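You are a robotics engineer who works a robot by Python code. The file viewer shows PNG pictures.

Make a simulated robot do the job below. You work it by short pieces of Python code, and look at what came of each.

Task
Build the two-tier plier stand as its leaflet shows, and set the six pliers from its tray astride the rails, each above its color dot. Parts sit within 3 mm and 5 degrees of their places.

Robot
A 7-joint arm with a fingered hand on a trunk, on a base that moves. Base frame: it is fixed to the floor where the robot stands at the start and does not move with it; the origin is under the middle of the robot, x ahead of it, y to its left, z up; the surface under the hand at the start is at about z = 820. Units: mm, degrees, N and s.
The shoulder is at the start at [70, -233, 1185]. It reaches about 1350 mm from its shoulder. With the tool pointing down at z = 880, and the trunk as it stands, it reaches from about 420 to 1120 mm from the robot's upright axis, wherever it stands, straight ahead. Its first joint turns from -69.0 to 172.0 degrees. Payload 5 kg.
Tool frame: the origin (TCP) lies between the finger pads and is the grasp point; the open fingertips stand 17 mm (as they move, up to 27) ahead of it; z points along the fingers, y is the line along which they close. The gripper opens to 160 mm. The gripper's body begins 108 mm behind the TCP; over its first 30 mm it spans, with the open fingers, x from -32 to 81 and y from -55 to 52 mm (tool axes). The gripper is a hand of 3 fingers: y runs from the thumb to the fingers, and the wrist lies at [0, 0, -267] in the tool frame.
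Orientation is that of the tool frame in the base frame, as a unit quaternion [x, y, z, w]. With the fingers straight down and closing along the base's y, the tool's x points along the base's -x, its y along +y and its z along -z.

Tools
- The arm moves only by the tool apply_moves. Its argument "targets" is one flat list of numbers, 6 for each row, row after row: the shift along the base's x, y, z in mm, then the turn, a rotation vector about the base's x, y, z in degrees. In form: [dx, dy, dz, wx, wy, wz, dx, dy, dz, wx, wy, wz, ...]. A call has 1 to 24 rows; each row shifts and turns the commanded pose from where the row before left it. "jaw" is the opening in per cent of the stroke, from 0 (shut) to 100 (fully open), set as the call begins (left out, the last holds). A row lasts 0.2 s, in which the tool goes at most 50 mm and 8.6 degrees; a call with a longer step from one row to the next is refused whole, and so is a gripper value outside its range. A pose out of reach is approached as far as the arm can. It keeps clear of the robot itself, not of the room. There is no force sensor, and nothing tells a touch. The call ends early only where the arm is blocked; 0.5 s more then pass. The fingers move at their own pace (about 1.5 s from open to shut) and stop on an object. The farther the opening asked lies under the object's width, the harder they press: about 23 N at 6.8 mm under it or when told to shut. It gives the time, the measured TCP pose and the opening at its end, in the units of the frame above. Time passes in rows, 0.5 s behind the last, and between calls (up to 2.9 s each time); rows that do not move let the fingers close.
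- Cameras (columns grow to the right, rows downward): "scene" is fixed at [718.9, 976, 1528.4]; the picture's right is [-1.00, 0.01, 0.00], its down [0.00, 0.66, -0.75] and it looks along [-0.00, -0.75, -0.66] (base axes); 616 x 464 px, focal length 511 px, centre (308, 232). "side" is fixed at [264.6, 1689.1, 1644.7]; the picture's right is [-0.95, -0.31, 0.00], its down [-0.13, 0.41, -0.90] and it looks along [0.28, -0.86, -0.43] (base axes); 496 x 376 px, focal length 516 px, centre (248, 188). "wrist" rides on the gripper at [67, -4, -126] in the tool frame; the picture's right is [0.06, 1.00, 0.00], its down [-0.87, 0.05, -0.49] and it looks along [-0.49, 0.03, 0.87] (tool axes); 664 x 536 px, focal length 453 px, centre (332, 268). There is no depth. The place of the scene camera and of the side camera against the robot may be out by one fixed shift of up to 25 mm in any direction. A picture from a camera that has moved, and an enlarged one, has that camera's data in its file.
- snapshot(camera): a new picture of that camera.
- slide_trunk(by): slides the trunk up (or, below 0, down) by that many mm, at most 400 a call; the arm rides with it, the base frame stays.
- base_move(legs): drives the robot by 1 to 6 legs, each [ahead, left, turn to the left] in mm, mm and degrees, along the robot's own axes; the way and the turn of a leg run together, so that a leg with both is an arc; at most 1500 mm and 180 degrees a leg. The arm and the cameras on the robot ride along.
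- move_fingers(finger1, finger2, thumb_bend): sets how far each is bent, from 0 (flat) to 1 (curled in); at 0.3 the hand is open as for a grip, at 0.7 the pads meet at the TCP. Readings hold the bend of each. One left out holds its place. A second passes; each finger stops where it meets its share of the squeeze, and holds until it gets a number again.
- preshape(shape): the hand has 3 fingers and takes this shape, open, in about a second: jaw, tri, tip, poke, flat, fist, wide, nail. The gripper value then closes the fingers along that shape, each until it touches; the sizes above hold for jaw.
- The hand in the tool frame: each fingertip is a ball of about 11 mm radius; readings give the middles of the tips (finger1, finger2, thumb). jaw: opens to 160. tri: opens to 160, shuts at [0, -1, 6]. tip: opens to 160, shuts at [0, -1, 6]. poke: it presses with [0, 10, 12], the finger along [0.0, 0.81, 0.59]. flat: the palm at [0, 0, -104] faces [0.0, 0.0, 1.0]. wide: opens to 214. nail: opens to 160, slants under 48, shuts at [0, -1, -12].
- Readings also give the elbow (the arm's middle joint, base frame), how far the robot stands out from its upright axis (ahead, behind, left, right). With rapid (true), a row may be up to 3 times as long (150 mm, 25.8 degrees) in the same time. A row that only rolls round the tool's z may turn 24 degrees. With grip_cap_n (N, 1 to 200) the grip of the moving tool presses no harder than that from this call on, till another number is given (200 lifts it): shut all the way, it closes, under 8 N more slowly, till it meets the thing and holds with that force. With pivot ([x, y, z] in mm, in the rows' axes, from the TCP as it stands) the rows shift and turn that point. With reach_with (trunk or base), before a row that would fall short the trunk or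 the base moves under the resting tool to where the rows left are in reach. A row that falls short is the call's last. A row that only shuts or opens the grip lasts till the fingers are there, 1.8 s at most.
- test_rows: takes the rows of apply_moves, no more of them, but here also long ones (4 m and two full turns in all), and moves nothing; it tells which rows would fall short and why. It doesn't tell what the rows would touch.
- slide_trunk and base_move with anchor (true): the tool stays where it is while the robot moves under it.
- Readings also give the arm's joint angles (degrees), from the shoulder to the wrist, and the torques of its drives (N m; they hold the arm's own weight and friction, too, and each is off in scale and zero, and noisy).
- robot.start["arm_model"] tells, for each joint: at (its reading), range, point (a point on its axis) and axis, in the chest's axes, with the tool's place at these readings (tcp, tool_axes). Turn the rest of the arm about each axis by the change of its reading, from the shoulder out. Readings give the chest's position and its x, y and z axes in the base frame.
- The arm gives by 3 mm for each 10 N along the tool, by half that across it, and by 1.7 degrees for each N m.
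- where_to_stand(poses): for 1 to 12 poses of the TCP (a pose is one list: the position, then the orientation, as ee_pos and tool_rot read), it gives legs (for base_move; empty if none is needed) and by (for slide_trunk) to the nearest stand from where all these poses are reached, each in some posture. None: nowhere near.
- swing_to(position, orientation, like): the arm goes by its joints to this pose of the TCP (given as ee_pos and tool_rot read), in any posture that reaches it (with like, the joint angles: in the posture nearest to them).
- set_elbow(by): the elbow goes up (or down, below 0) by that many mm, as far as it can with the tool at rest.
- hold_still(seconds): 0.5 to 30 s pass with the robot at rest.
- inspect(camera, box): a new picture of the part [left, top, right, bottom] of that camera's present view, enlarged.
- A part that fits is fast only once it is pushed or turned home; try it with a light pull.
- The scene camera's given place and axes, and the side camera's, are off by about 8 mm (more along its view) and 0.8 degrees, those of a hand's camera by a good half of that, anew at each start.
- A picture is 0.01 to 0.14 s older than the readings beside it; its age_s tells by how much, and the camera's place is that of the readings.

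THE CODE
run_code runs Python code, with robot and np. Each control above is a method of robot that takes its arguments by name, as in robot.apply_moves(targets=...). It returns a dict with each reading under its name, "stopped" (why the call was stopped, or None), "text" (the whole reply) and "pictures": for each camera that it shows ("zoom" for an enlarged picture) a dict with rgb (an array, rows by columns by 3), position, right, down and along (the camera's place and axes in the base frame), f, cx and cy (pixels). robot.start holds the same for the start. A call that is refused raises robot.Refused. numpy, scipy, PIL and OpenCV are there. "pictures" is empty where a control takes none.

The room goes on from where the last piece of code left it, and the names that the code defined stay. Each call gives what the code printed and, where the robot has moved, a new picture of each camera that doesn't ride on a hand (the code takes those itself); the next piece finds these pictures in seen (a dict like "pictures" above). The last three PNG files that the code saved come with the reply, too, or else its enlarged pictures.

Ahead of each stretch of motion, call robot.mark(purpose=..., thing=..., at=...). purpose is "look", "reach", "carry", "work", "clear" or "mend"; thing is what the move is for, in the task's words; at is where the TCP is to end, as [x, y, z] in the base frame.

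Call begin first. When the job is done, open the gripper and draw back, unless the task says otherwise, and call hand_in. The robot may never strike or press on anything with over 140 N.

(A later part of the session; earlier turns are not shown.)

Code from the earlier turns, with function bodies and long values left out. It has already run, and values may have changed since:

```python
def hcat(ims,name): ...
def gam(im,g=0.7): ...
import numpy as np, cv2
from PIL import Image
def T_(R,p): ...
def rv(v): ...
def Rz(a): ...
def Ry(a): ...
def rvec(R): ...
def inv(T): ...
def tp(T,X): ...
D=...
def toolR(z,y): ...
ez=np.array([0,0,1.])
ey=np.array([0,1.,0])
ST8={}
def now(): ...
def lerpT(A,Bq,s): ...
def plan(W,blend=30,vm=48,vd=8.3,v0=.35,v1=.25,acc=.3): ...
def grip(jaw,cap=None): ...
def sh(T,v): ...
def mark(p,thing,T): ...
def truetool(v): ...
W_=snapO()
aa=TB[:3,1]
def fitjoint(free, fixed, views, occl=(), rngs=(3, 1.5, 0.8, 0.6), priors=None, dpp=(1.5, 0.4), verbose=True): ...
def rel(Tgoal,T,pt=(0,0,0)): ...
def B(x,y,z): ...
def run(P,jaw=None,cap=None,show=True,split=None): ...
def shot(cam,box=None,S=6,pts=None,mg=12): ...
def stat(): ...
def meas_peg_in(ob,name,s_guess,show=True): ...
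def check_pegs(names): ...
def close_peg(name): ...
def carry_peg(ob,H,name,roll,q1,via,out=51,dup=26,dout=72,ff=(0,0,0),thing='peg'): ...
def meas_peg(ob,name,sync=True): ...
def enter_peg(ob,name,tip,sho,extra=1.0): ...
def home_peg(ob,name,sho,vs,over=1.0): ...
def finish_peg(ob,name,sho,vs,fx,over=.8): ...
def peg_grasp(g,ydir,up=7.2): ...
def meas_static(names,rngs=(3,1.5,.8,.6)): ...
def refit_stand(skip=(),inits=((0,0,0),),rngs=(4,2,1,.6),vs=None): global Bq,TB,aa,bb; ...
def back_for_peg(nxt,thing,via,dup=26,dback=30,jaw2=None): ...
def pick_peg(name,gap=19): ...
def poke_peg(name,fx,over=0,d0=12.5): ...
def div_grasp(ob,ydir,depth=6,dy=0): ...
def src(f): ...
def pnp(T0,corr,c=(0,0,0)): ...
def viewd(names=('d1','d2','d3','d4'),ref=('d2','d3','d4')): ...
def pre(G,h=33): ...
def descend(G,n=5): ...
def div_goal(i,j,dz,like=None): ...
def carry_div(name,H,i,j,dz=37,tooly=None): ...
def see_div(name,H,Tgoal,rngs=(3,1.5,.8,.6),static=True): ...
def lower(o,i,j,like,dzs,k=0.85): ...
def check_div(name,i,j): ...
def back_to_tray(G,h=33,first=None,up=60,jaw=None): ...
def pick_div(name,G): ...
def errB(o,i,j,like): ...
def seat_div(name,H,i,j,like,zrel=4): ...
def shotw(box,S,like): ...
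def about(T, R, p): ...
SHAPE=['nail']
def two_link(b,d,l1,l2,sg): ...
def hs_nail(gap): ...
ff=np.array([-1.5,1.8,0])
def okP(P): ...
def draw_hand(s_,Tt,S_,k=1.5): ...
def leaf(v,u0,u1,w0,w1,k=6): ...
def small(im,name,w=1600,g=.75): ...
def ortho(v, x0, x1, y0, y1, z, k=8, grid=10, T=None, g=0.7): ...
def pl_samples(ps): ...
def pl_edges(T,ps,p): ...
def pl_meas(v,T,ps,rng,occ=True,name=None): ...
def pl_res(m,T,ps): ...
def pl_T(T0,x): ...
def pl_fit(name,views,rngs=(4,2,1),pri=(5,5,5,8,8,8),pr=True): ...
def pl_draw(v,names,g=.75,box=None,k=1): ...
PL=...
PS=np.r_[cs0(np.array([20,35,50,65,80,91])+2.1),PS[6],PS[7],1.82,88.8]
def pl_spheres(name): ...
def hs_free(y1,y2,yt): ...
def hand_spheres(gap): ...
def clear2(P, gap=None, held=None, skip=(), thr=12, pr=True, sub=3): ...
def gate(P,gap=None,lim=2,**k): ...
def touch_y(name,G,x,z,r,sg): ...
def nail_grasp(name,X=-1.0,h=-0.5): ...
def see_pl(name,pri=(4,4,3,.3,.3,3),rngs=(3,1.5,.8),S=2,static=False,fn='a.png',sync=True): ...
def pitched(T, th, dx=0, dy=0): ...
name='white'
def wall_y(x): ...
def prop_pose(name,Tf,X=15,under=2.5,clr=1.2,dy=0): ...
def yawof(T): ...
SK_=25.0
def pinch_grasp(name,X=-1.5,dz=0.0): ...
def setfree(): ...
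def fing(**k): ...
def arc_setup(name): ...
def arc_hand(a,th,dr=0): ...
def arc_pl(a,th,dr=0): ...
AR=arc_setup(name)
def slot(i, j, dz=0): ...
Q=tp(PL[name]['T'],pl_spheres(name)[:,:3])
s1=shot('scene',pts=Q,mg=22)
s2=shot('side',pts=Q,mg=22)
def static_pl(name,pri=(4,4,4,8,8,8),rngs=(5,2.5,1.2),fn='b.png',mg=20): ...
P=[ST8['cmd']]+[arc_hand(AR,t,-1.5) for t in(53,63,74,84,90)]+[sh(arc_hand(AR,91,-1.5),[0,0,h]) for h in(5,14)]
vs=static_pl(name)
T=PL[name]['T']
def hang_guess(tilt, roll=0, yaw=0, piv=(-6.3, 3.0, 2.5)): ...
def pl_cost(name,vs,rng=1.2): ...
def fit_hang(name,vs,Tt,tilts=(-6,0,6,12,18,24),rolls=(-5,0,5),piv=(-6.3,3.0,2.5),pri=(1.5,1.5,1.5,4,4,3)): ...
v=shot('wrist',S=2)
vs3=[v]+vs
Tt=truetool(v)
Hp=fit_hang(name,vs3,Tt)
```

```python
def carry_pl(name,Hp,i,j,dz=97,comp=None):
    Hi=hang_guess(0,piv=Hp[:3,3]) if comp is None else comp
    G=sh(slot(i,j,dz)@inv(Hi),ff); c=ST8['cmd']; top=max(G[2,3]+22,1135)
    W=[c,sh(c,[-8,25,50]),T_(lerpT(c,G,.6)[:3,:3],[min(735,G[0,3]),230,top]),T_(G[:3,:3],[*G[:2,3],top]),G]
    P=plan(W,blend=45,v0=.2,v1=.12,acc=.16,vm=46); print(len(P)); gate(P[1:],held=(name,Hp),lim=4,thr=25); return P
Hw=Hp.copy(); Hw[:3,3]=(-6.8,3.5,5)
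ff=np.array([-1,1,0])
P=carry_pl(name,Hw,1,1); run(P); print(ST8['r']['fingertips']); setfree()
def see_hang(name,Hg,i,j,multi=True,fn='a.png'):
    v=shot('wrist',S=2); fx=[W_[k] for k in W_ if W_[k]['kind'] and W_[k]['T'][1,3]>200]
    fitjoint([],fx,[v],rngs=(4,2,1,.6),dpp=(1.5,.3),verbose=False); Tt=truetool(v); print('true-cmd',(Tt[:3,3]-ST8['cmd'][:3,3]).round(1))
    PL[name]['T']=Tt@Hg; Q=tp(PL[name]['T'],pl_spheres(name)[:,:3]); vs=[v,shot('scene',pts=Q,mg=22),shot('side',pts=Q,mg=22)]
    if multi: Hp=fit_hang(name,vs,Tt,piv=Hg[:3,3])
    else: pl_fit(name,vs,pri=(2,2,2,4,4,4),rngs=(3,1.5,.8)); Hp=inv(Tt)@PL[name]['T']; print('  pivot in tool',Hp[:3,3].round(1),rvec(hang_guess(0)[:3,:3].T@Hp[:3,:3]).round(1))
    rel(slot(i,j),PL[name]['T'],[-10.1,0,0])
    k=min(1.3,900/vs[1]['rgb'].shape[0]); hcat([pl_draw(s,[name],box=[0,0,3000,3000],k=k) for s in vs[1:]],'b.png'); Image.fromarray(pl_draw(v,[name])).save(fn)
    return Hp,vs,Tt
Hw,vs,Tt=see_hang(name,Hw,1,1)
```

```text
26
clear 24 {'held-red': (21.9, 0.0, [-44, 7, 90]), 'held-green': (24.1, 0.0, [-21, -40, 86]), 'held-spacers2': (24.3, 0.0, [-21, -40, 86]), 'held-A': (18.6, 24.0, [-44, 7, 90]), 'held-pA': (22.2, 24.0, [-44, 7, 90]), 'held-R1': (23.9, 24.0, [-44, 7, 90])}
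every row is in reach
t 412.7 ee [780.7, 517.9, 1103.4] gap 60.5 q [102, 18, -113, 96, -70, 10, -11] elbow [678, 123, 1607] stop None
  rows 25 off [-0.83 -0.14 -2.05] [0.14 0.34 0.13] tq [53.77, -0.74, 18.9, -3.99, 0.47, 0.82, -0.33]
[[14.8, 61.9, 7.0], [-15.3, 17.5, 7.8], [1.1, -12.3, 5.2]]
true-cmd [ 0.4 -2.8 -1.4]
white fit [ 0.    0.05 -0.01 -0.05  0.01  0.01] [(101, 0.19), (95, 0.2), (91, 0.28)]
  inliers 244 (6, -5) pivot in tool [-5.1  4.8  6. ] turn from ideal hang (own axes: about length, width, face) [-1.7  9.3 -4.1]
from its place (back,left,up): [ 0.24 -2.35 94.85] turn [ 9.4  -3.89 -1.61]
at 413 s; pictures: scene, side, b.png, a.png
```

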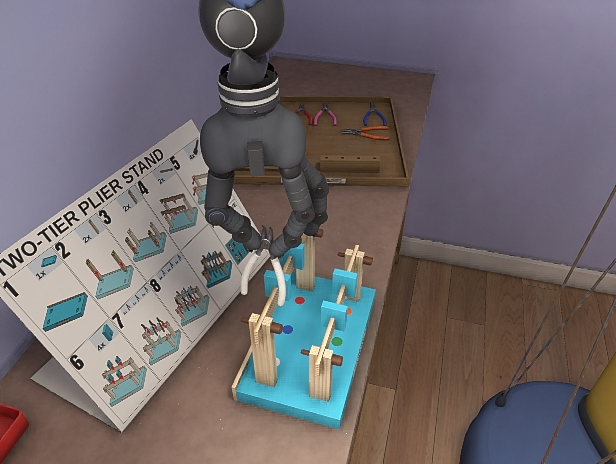

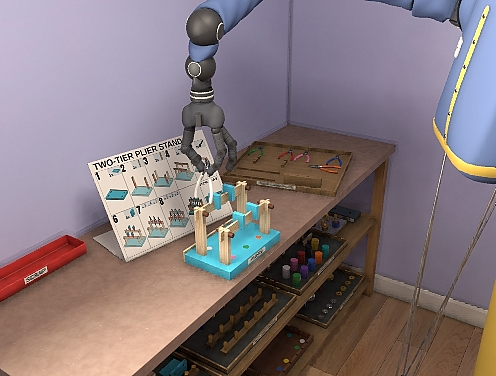

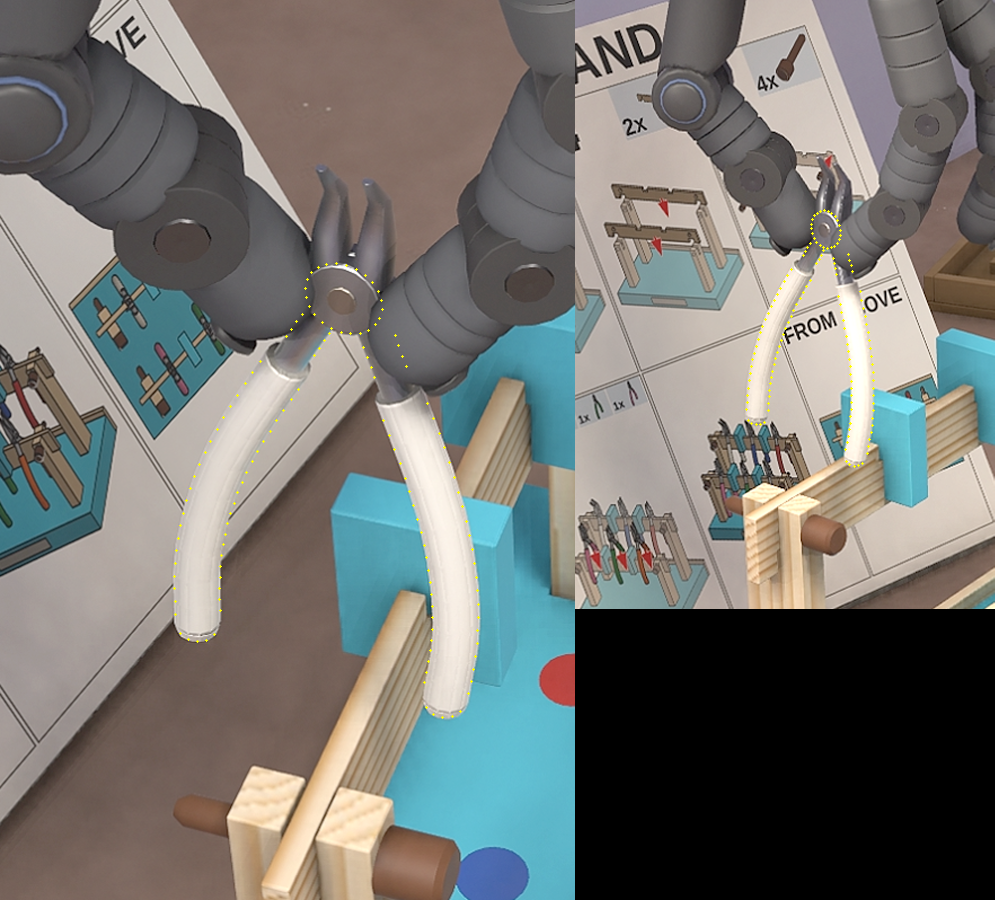

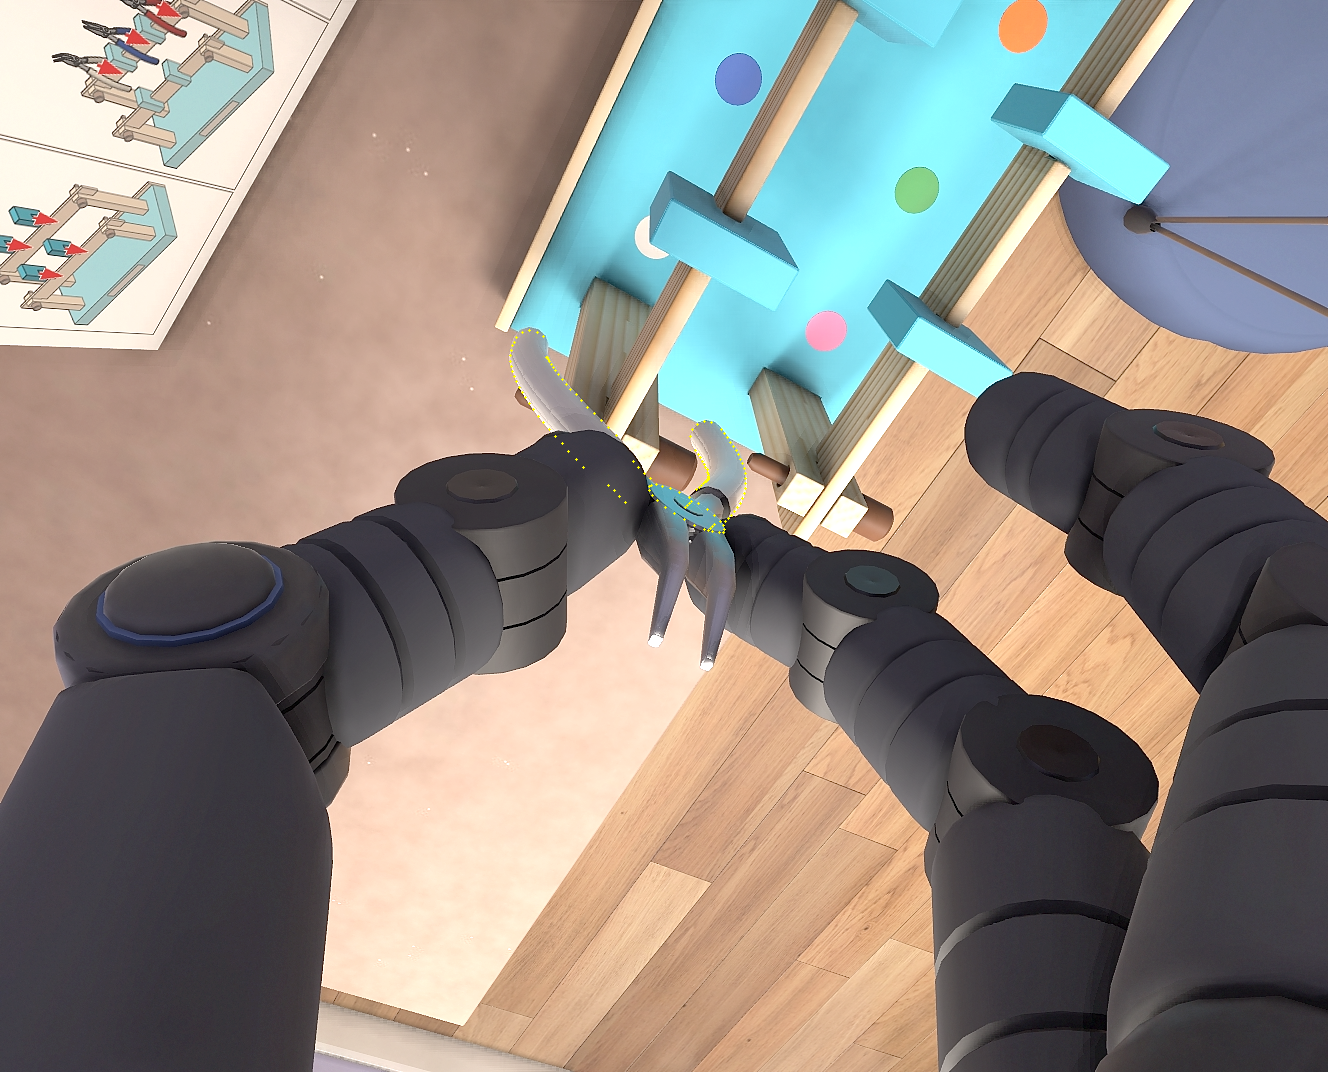

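```python
def run_pl(name,Ts,Hp,lim=1.5,skip=(),**k):
    A=inv(PL[name]['T'])@ST8['cmd']; P=[ST8['cmd']]+[T@A for T in Ts]
    gate([T@inv(Hp) for T in [PL[name]['T']]+list(Ts)],held=(name,Hp),lim=lim,skip=skip); okP(P); run(P,**k); PL[name]['T']=Ts[-1].copy()
def way_down(name,i,j,dzs,fr):
    T0=PL[name]['T']; h0=T0[2,3]-slot(i,j)[2,3]; return [sh(lerpT(T0,slot(i,j,h0),f),[0,0,z-h0]) for z,f in zip(dzs,fr)]
run_pl(name,way_down(name,1,1,(88,72,50,28,13,6),(.35,.8,1,1,1,1)),Hw)
Hw,vs,Tt=see_hang(name,Hw,1,1,multi=False)
```

```text
clear 6 {'held-R1': (2.5, 6.0, [-3, -4, 19]), 'R1': (9.2, 6.0, [0, -12, 5])}
every row is in reach
every row is in reach
t 414.3 ee [782.7, 523.7, 1016.6] gap 60.8 q [99, 8, -121, 84, -70, 17, -16] elbow [683, 211, 1564] stop None
  rows 6 off [-1.22  0.86  0.31] [-0.17  0.23  0.1 ] tq [58.57, -0.31, 14.32, -4.33, -0.41, 0.7, -0.17]
true-cmd [ 0.2 -2.1 -0.2]
white fit [-0.1   0.5  -0.05  2.24 -0.96 -0.15] [(85, 0.18), (66, 0.14), (43, 0.19)]
  pivot in tool [-5.6  4.8  6. ] [-1.8 11.7 -4.4]
from its place (back,left,up): [-0.56  1.55  6.71] turn [ 2.08 -0.55 -0.27]
at 414 s; pictures: scene, side, b.png, a.png
```

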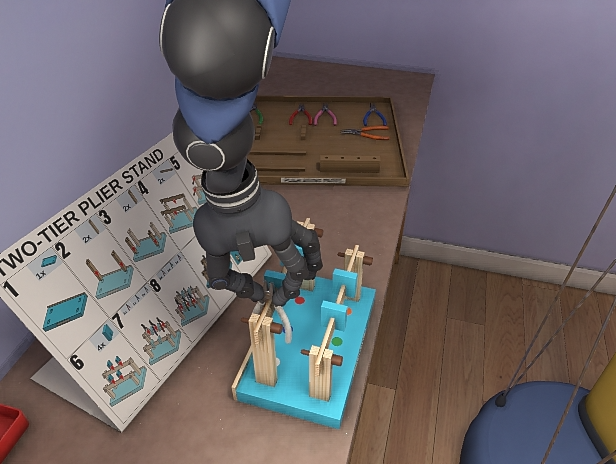

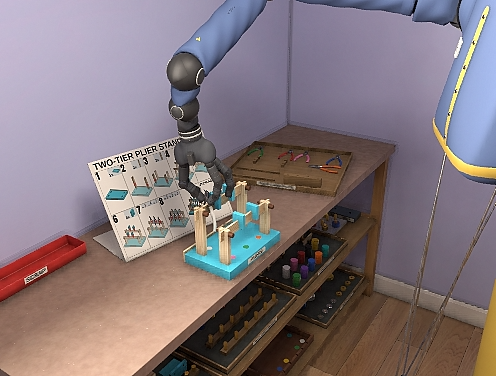

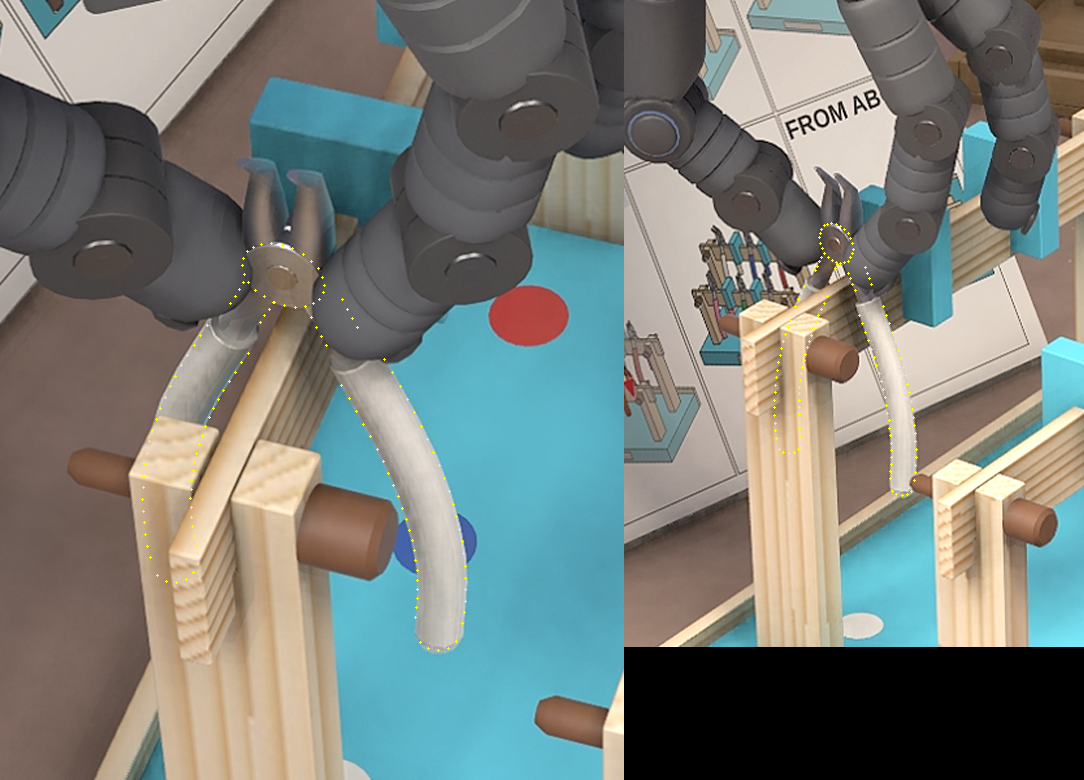

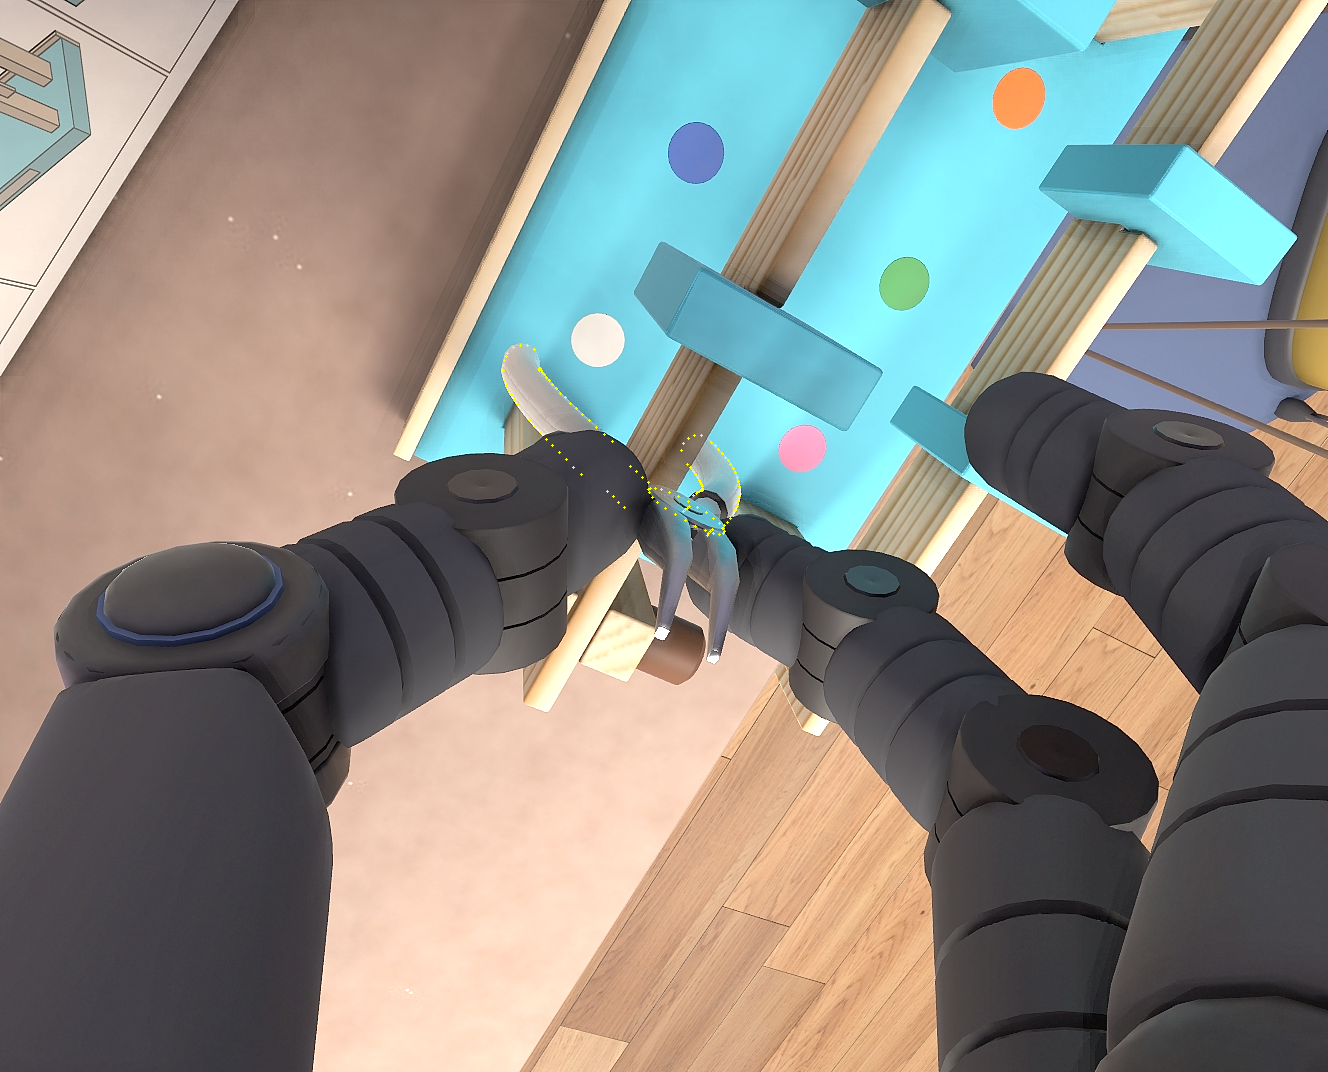

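```python
def seat_pl(name,i,j,Hp,dz=0.5,k=.9):
    T0=PL[name]['T']; e=tp(slot(i,j),[-10.1,0,0])-tp(T0,[-10.1,0,0]); h=-e[2]; e[2]=0
    Ts=[sh(T0,e*k*f+ez*(z-h)) for f,z in((.8,h*.55),(1,dz+1),(1,dz))]
    run_pl(name,Ts,Hp,lim=-.8,skip=())
seat_pl(name,1,1,Hw)
Hw,vs,Tt=see_hang(name,Hw,1,1,multi=False,fn='c.png')
mark('clear','white pliers',sh(ST8['cmd'],[0,0,70]))
fing(finger2=0.635,thumb_bend=0.635)
def check_pl(name,i,j,wrist=True,fn='b.png',pri=(3,3,3,6,6,6),rngs=(3,1.5,.8),draw=True):
    Q=tp(PL[name]['T'],pl_spheres(name)[:,:3]); vs=[shot('scene',pts=Q,mg=22),shot('side',pts=Q,mg=22)]
    if wrist:
        v=shot('wrist',S=2); fx=[W_[k] for k in W_ if W_[k]['kind'] and W_[k]['T'][1,3]>200]
        fitjoint([],fx,[v],rngs=(4,2,1,.6),dpp=(1.5,.3),verbose=False); vs.append(v)
    pl_fit(name,vs,pri=pri,rngs=rngs); rel(slot(i,j),PL[name]['T'],[-10.1,0,0])
    if draw:
        k=min(1.3,900/vs[0]['rgb'].shape[0]); hcat([pl_draw(s,[name],box=[0,0,3000,3000],k=k) for s in vs[:2]],fn)
        if wrist: Image.fromarray(pl_draw(v,[name])).save('a.png')
    return vs
vs=check_pl(name,1,1)
```

```text
clear 3 {'R1': (5.8, 3.0, [0, -12, 5]), 'held-R1': (0.3, 3.0, [-4, -2, 15])}
every row is in reach
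every row is in reach
t 415.4 ee [782.0, 520.9, 1009.3] gap 60.8 q [98, 8, -122, 84, -70, 17, -16] elbow [681, 213, 1565] stop None
  rows 3 off [-2.   -0.46 -0.78] [-0.16  0.05 -0.14] tq [56.92, -0.43, 17.15, -4.85, -0.45, 0.6, -0.43]
true-cmd [ 0.1 -2.2  0.1]
white fit [ 0.01 -0.32 -0.35  0.06 -0.13  0.18] [(82, 0.2), (64, 0.15), (40, 0.14)]
  pivot in tool [-5.4  4.8  6.3] [-1.6 11.8 -4.5]
from its place (back,left,up): [ 0.06 -0.17  0.5 ] turn [ 2.33 -0.76 -0.09]
  tips [[14.8, 61.9, 7.0], [-14.7, 22.5, 9.0], [0.0, -17.7, 4.7]] [0.44, 0.63, 0.67] None t 416.6
white fit [ 0.43  0.28 -1.12 -1.85  1.99  0.29] [(71, 0.18), (47, 0.11), (91, 0.19)]
from its place (back,left,up): [ 0.14 -0.2  -0.64] turn [-0.02  0.62  0.19]
at 417 s; pictures: scene, side, c.png, b.png, a.png
```

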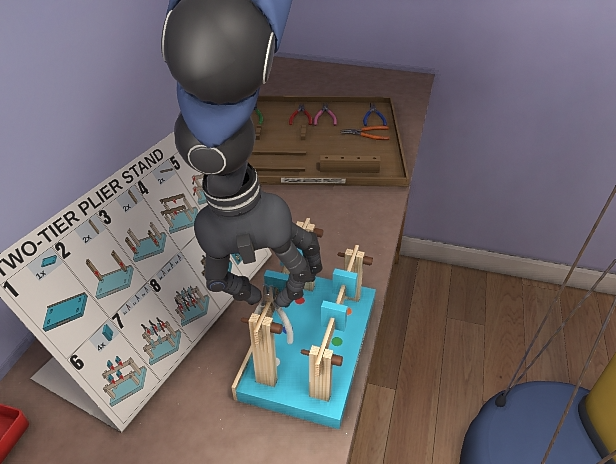

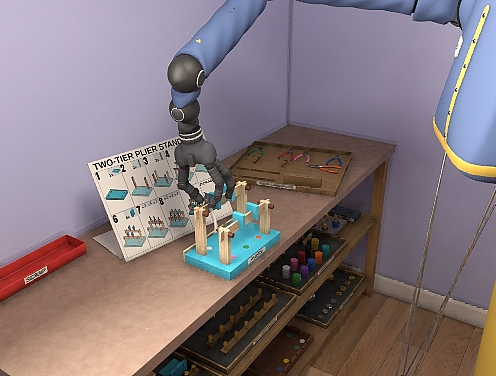

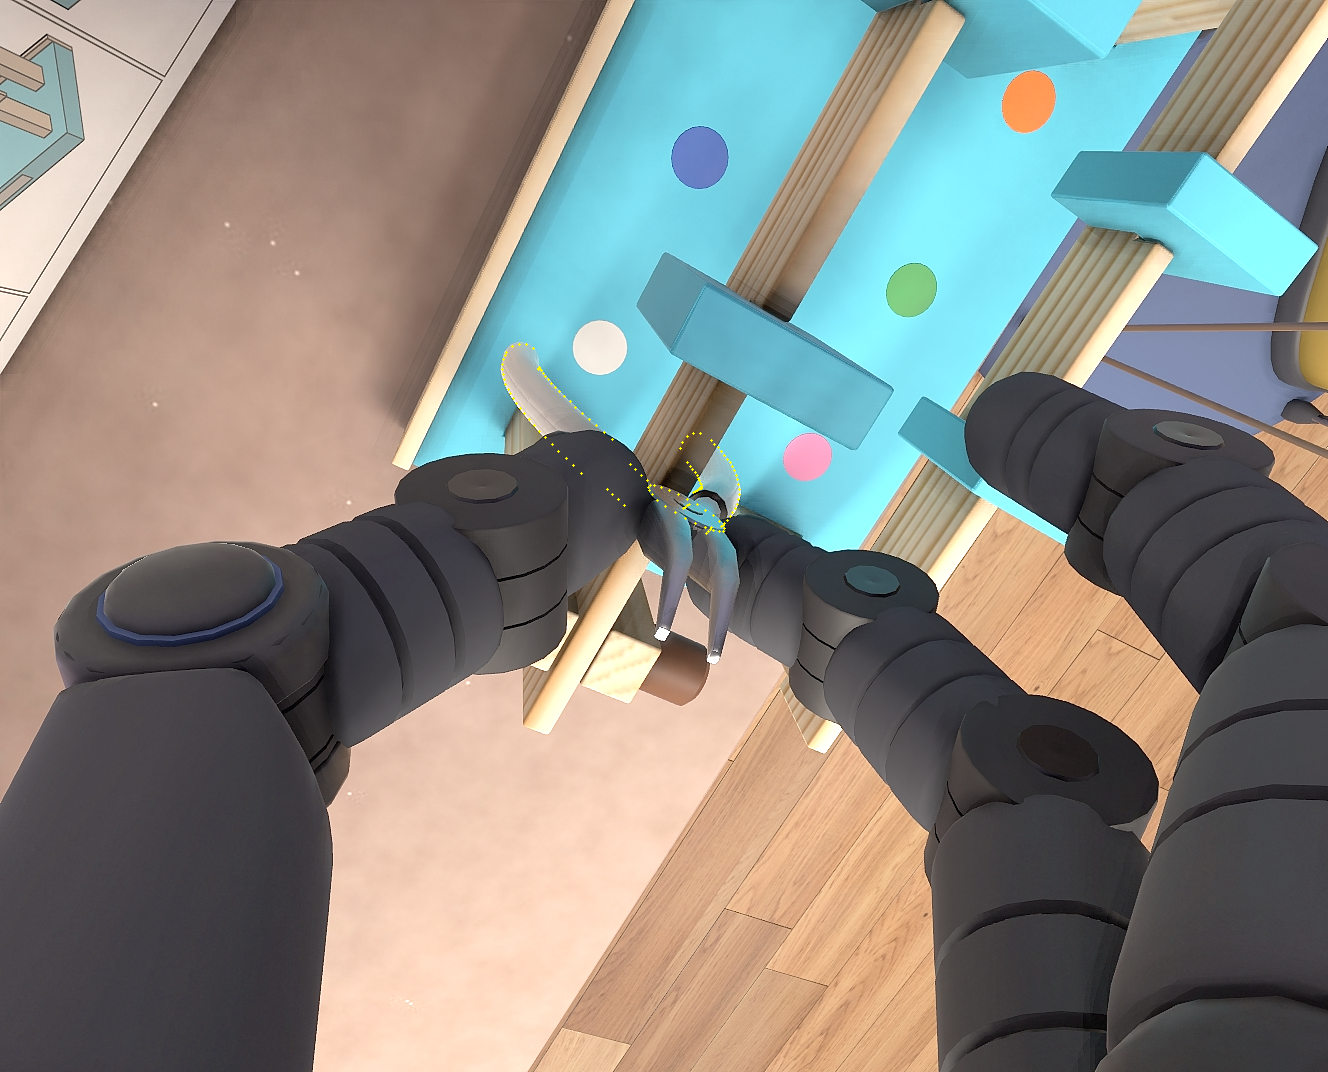

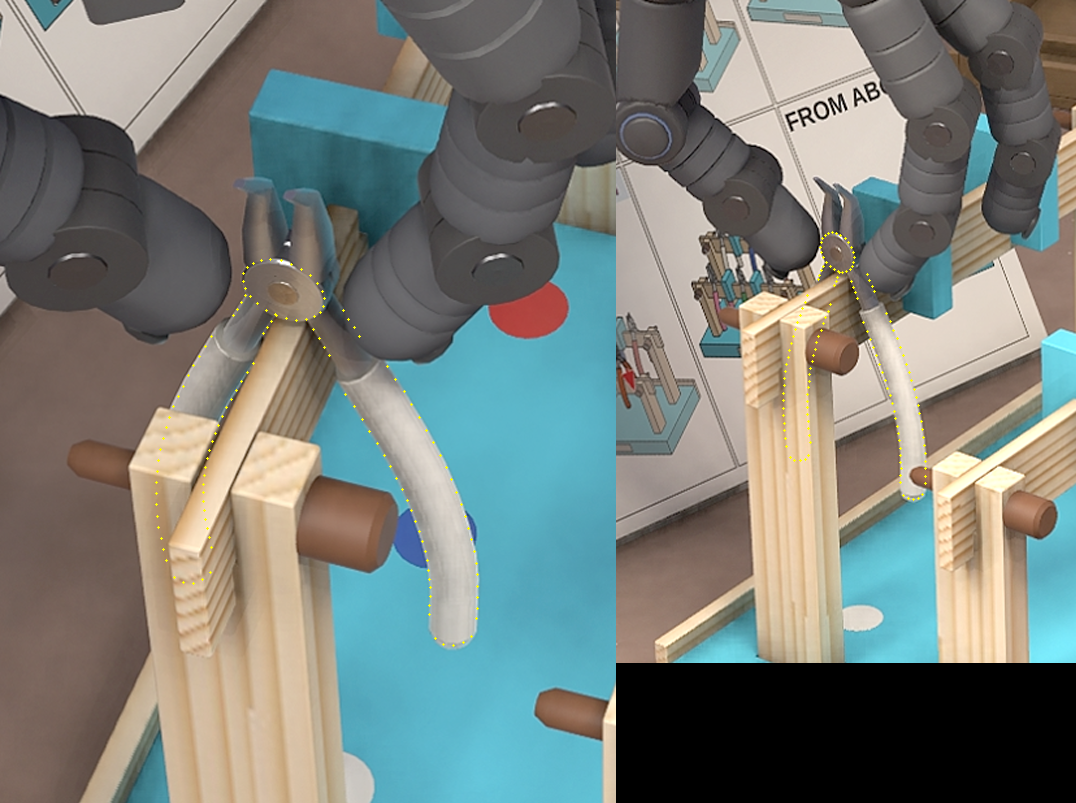

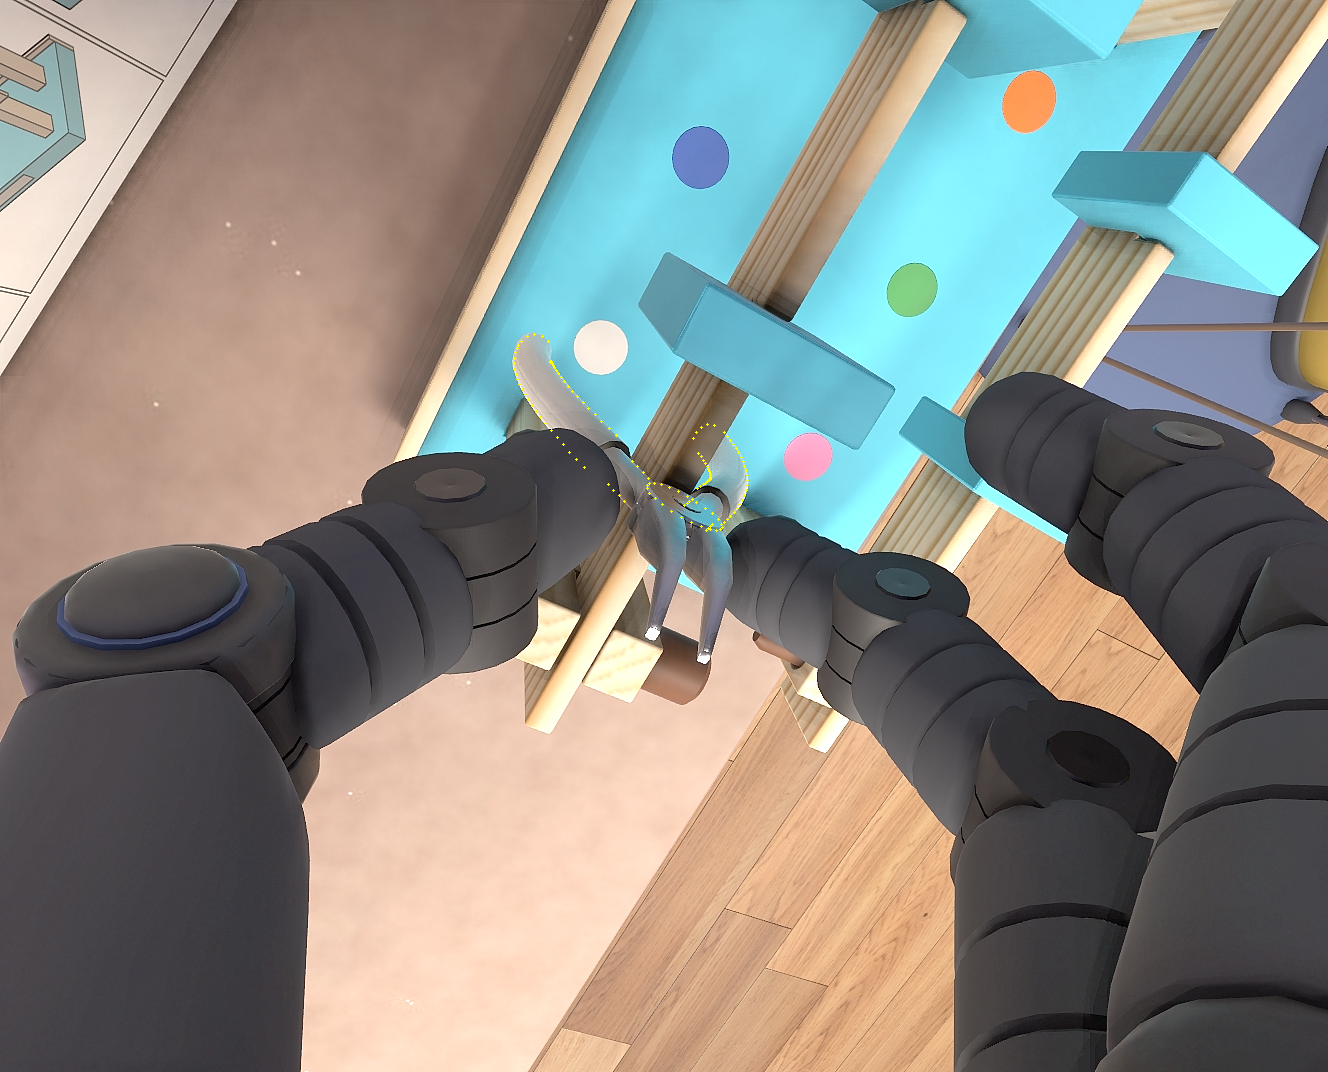

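```python
def leave_to(GN,name_done,h=26,xmax=735):
    c=ST8['cmd']; Rv=Rz(yawof(c))@toolR(-ez,-ey)
    P0=[c]+[sh(c,[0,0,z]) for z in(4,13,28,48,68)]; c1=P0[-1]
    off=np.array(TRUEOFF); gate([sh(p,off) for p in P0],lim=1.0)
    W=[c1,T_(lerpT(c1,GN,.2)[:3,:3],[min(c1[0,3],xmax+15),c1[1,3]-170,1105]),T_(lerpT(c1,GN,.5)[:3,:3],[min(xmax,(c1[0,3]+GN[0,3])/2),60,1090]),pre(GN,h+95),pre(GN,h)]
    P=plan(W,blend=45,v0=.4,v1=.12,acc=.2,vm=49)
    SHAPE[0]='nail'; cl=clear2(P,60,thr=25); SHAPE[0]='free'; assert all(x[0]>6 for x in cl.values()),cl
    okP(P0+P[1:]); return P0,P
TRUEOFF=Tt[:3,3]-ST8['cmd'][:3,3]
name='red'; GN=nail_grasp(name,X=1.5)
P0,P=leave_to(GN,'white',h=50); print(len(P))
run(P0,cap=20); print(ST8['r']['fingertips'])
mark('reach','red pliers',GN)
run(P,jaw=15); r=ST8['r']; print(r['shape'],r['fingertips'])
SHAPE[0]='nail' if r['shape']=='nail' else 'jaw'
check_pl('white',1,1,wrist=False)
Hp,vs=see_pl(name)
```

```text
nail grasp yaw 8.9 contacts [17.2 17.2 18.2]
clear 5 {'white': (2.2, 0.0, [-15, 22, 6]), 'R1': (9.7, 0.0, [0, -18, 5])}
every row is in reach
clear 24 {}
every row is in reach
25
t 418.1 ee [783.7, 521.4, 1078.2] gap 74.3 q [103, 10, -119, 86, -73, 20, -16] elbow [679, 200, 1607] stop None
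  rows 5 off [-0.3   0.04  0.12] [-0.08 -0.01 -0.05] tq [55.75, -2.85, 14.17, -5.18, -0.46, 0.57, -0.15]
[[14.8, 61.9, 7.0], [-15.7, 25.0, 6.5], [0.0, -26.2, 4.2]]
t 423.3 ee [744.4, -345.4, 875.0] gap 23.6 q [86, 76, -121, 76, -56, 6, -85] elbow [381, -336, 1478] stop None
  rows 24 off [-2.37 -0.44 -1.  ] [-0.17  0.15 -0.12] tq [27.99, 0.76, 14.02, -4.18, 0.27, 0.2, -0.31]
nail [[14.8, 22.0, -12.6], [-15.0, 22.4, -12.4], [0.0, -24.3, -13.7]]
white fit [ 0.28 -0.85 -0.5   1.29  0.12  1.38] [(77, 0.12), (48, 0.11)]
from its place (back,left,up): [ 0.57 -0.72 -1.13] turn [1.18 1.1  1.57]
red fit [ 1.87 -0.32  0.27  0.21 -0.08  0.1 ] [(83, 0.1)]
  pivot in tool [-0.9 -2.7 44.4] axes x [0.99 0.15 0.  ] z [ 0.  0. -1.] world [ 749.2 -343.7  831.2]
at 423 s; pictures: scene, side, b.png, a.png
```

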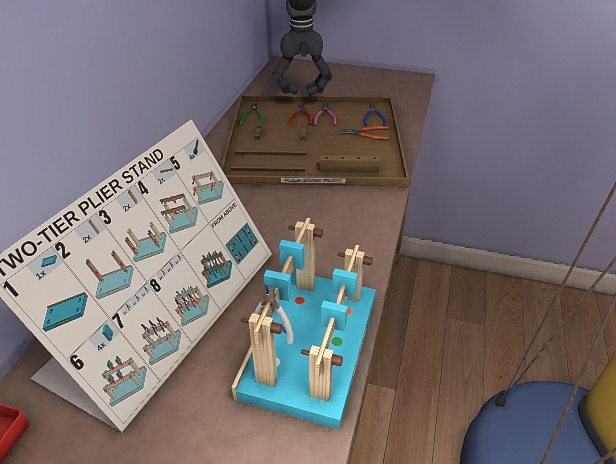

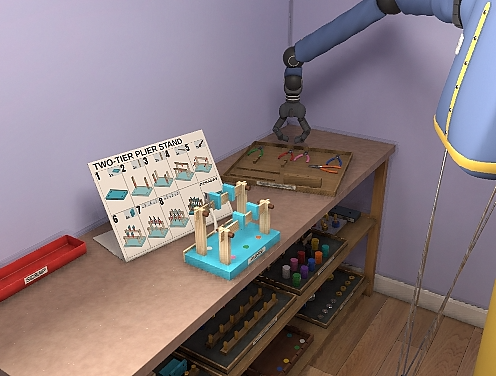

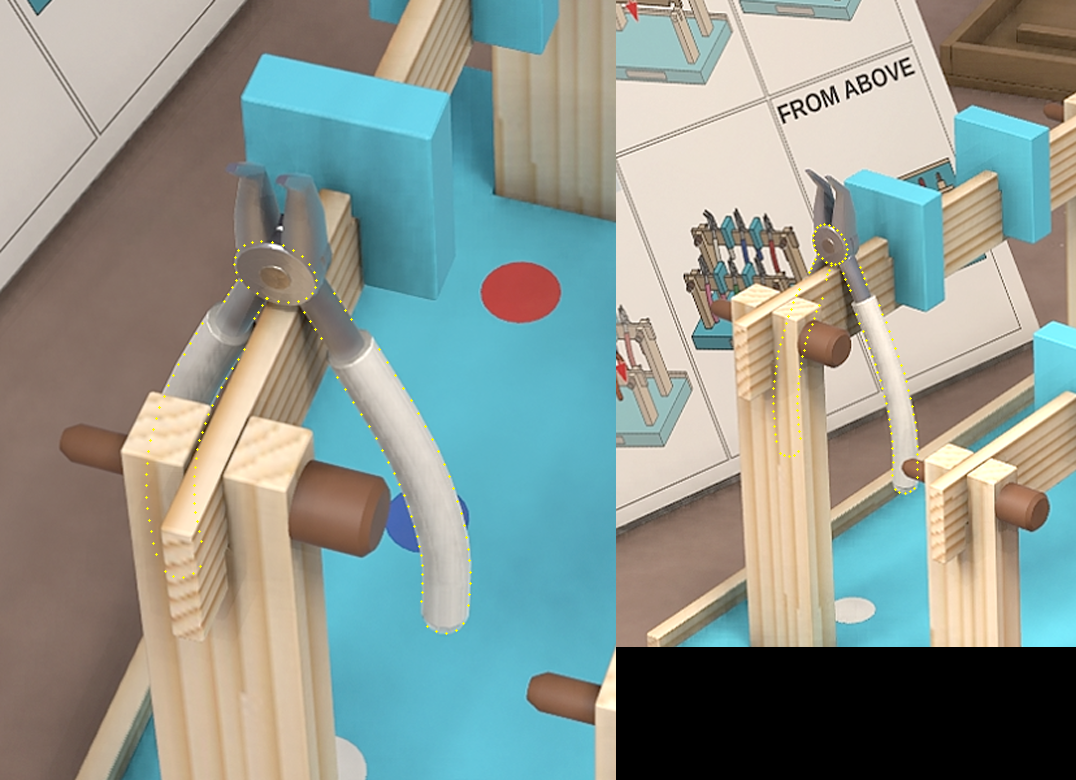

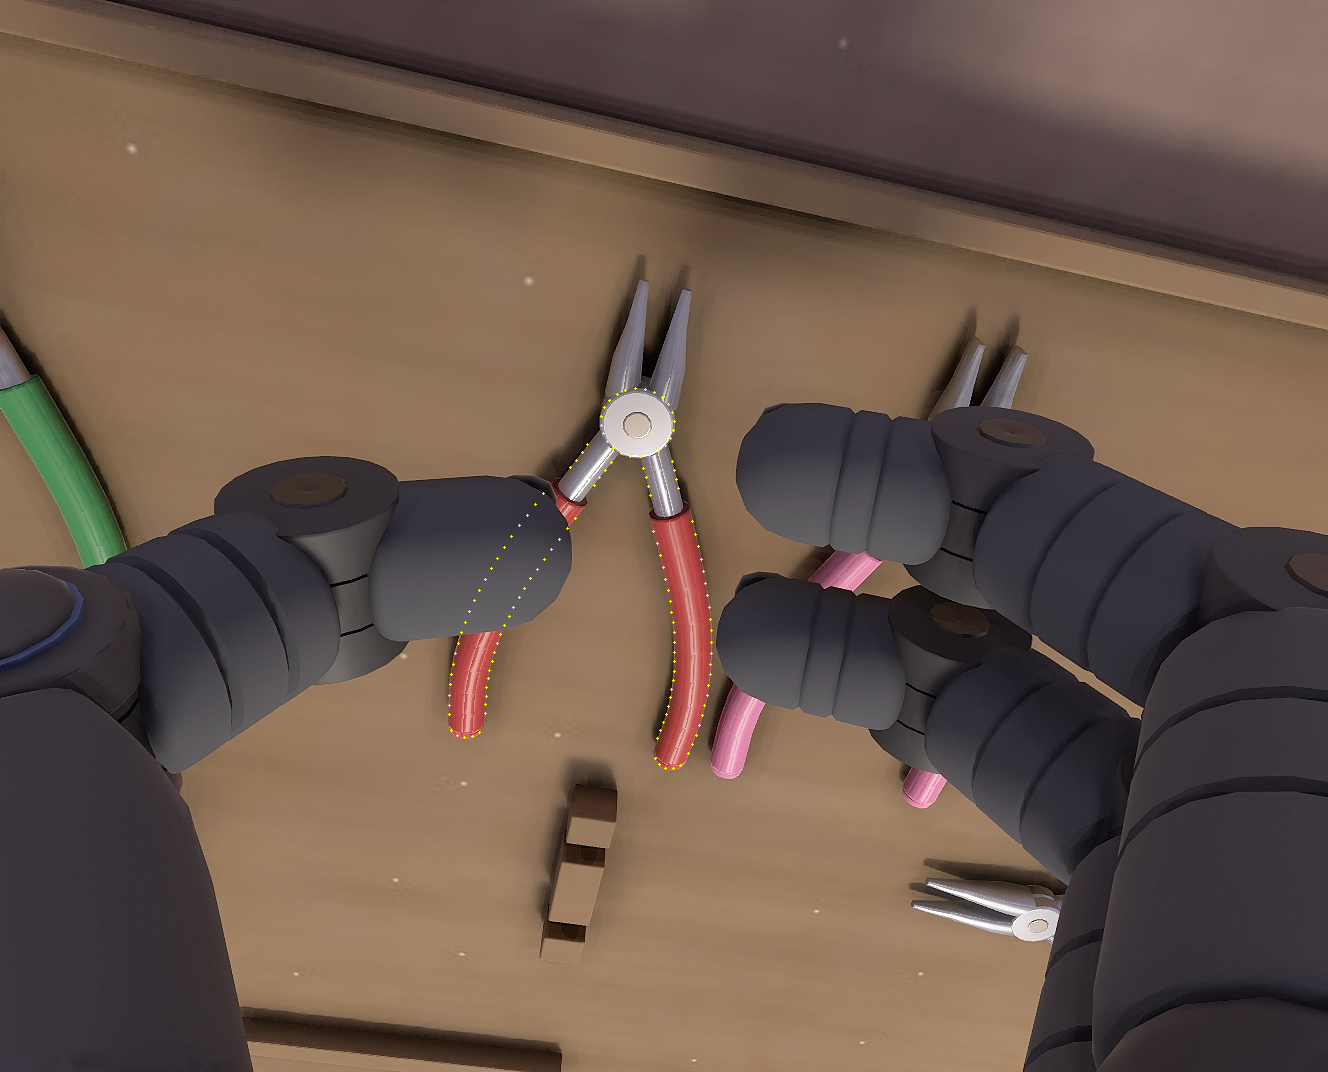

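```python
def nail_pick(name,X=1.5,G=None):
    GN=nail_grasp(name,X=X) if G is None else G; c=ST8['cmd']; h=c[2,3]-GN[2,3]
    P=[c]+[sh(GN,[0,0,z]) for z in(h*.85,h*.55,h*.3,h*.13,h*.04,0)]; gate(P,24,lim=-.6); run(P)
    assert np.linalg.norm(now()[:3,3]-GN[:3,3])<3.5
    grip(0,cap=4); assert 9<ST8['r']['finger_gap']<17
    return see_pl(name,sync=False,pri=(3,3,3,1,1,3),fn='c.png')
def prop(name,under=2.5,slip=3.2,dy=0):
    T=PL[name]['T']; Tf=T_(Rz(yawof(T)),T[:3,3]); A=inv(Tf)@ST8['cmd']; Tw=Tf.copy(); Tw[2,3]=830.9
    th,dx=prop_pose(name,Tw,under=under,clr=1.0,dy=dy); dx+=2.3; th+=np.degrees(slip/PS[9]); tt=th+1.8
    mark('carry',name+' pliers',pitched(Tf,th,dx,dy)@A)
    P=[ST8['cmd']]+[pitched(Tf,t,d,dy*d/dx)@A for t,d in((3,0),(8,2),(tt-.4,7),(tt,dx*.5),(tt,dx*.8),(th+1,dx*.96),(th,dx))]
    gate(P[1:],11,skip=(name,),lim=1); run(P); print(ST8['r']['fingertips'])
    PL[name]['T']=pitched(Tf,th-np.degrees(slip/PS[9]),dx-2.3,dy)
    Hp,vs=see_pl(name,sync=False,pri=(4,4,4,5,5,3),rngs=(4,2,1)); T=PL[name]['T']; print('  pivot to wall',round(T[1,3]-wall_y(T[0,3]),1)); return Hp,vs
Hp,vs=nail_pick(name)
Hp,vs=prop(name,under=3.75)
Q=tp(PL[name]['T'],pl_spheres(name)[:,:3]); s1=shot('scene',pts=Q,mg=14); s2=shot('side',pts=Q,mg=14)
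hcat([cv2.resize(gam(s1['rgb']),None,fx=2,fy=2),cv2.resize(gam(s2['rgb']),None,fx=2,fy=2)],'b.png')
```

```text
nail grasp yaw 8.9 contacts [17.2 17.2 18.2]
clear 6 {'red': (3.8, 6.0, [-15, 23, -12]), 'tray': (0.5, 6.0, [15, 23, -12]), 'table': (4.6, 6.0, [15, 23, -12]), 'pink': (10.7, 6.0, [-15, 45, -25])}
every row is in reach
t 425.4 ee [747.9, -344.8, 826.7] gap 23.6 q [82, 74, -122, 73, -51, 9, -85] elbow [402, -324, 1453] stop None
  rows 6 off [-0.75  0.47  0.44] [ 0.18  0.35 -0.15] tq [29.1, 5.04, 14.2, -4.88, 0.29, 0.32, -0.73]
t 426.5 ee [747.9, -344.8, 826.8] gap 10.7 q [82, 74, -122, 73, -51, 9, -85] elbow [400, -324, 1452] stop None
  tips [[15.3, 14.7, -11.9], [-15.4, 14.9, -12.2], [-0.3, -19.4, -12.4]] [0.73, 0.72, 0.58]
red fit [ 1.33  0.6  -2.18 -0.06  0.15 -0.88] [(97, 0.09)]
  pivot in tool [-2.1 -2.1 -2.5] axes x [ 0.99  0.17 -0.  ] z [-0. -0. -1.] world [ 750.5 -343.1  829. ]
clear 6 {'table': (8.8, 0.0, [-15, 16, -12]), 'tray': (4.7, 0.0, [-15, 16, -12])}
every row is in reach
t 428.4 ee [747.1, -379.6, 843.4] gap 10.2 q [85, 73, -124, 75, -55, -3, -83] elbow [406, -326, 1459] stop None
  rows 7 off [-0.21  0.99  0.14] [-0.09  0.1  -0.05] tq [30.06, 1.0, 13.82, -5.01, -0.11, -0.22, -0.11]
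[[15.5, 13.4, -10.3], [-15.4, 14.9, -12.2], [1.1, -17.3, -14.2]]
red fit [-0.16 -0.57  2.33 -0.76  0.26 -0.95] [(95, 0.1)]
  pivot in tool [-2.9 -2.  -2.2] axes x [0.98 0.19 0.02] z [ 0.02 -0.   -1.  ] world [ 749.1 -376.8  844.7]
  pivot to wall 14.8
at 428 s; pictures: scene, side, c.png, a.png, b.png
```

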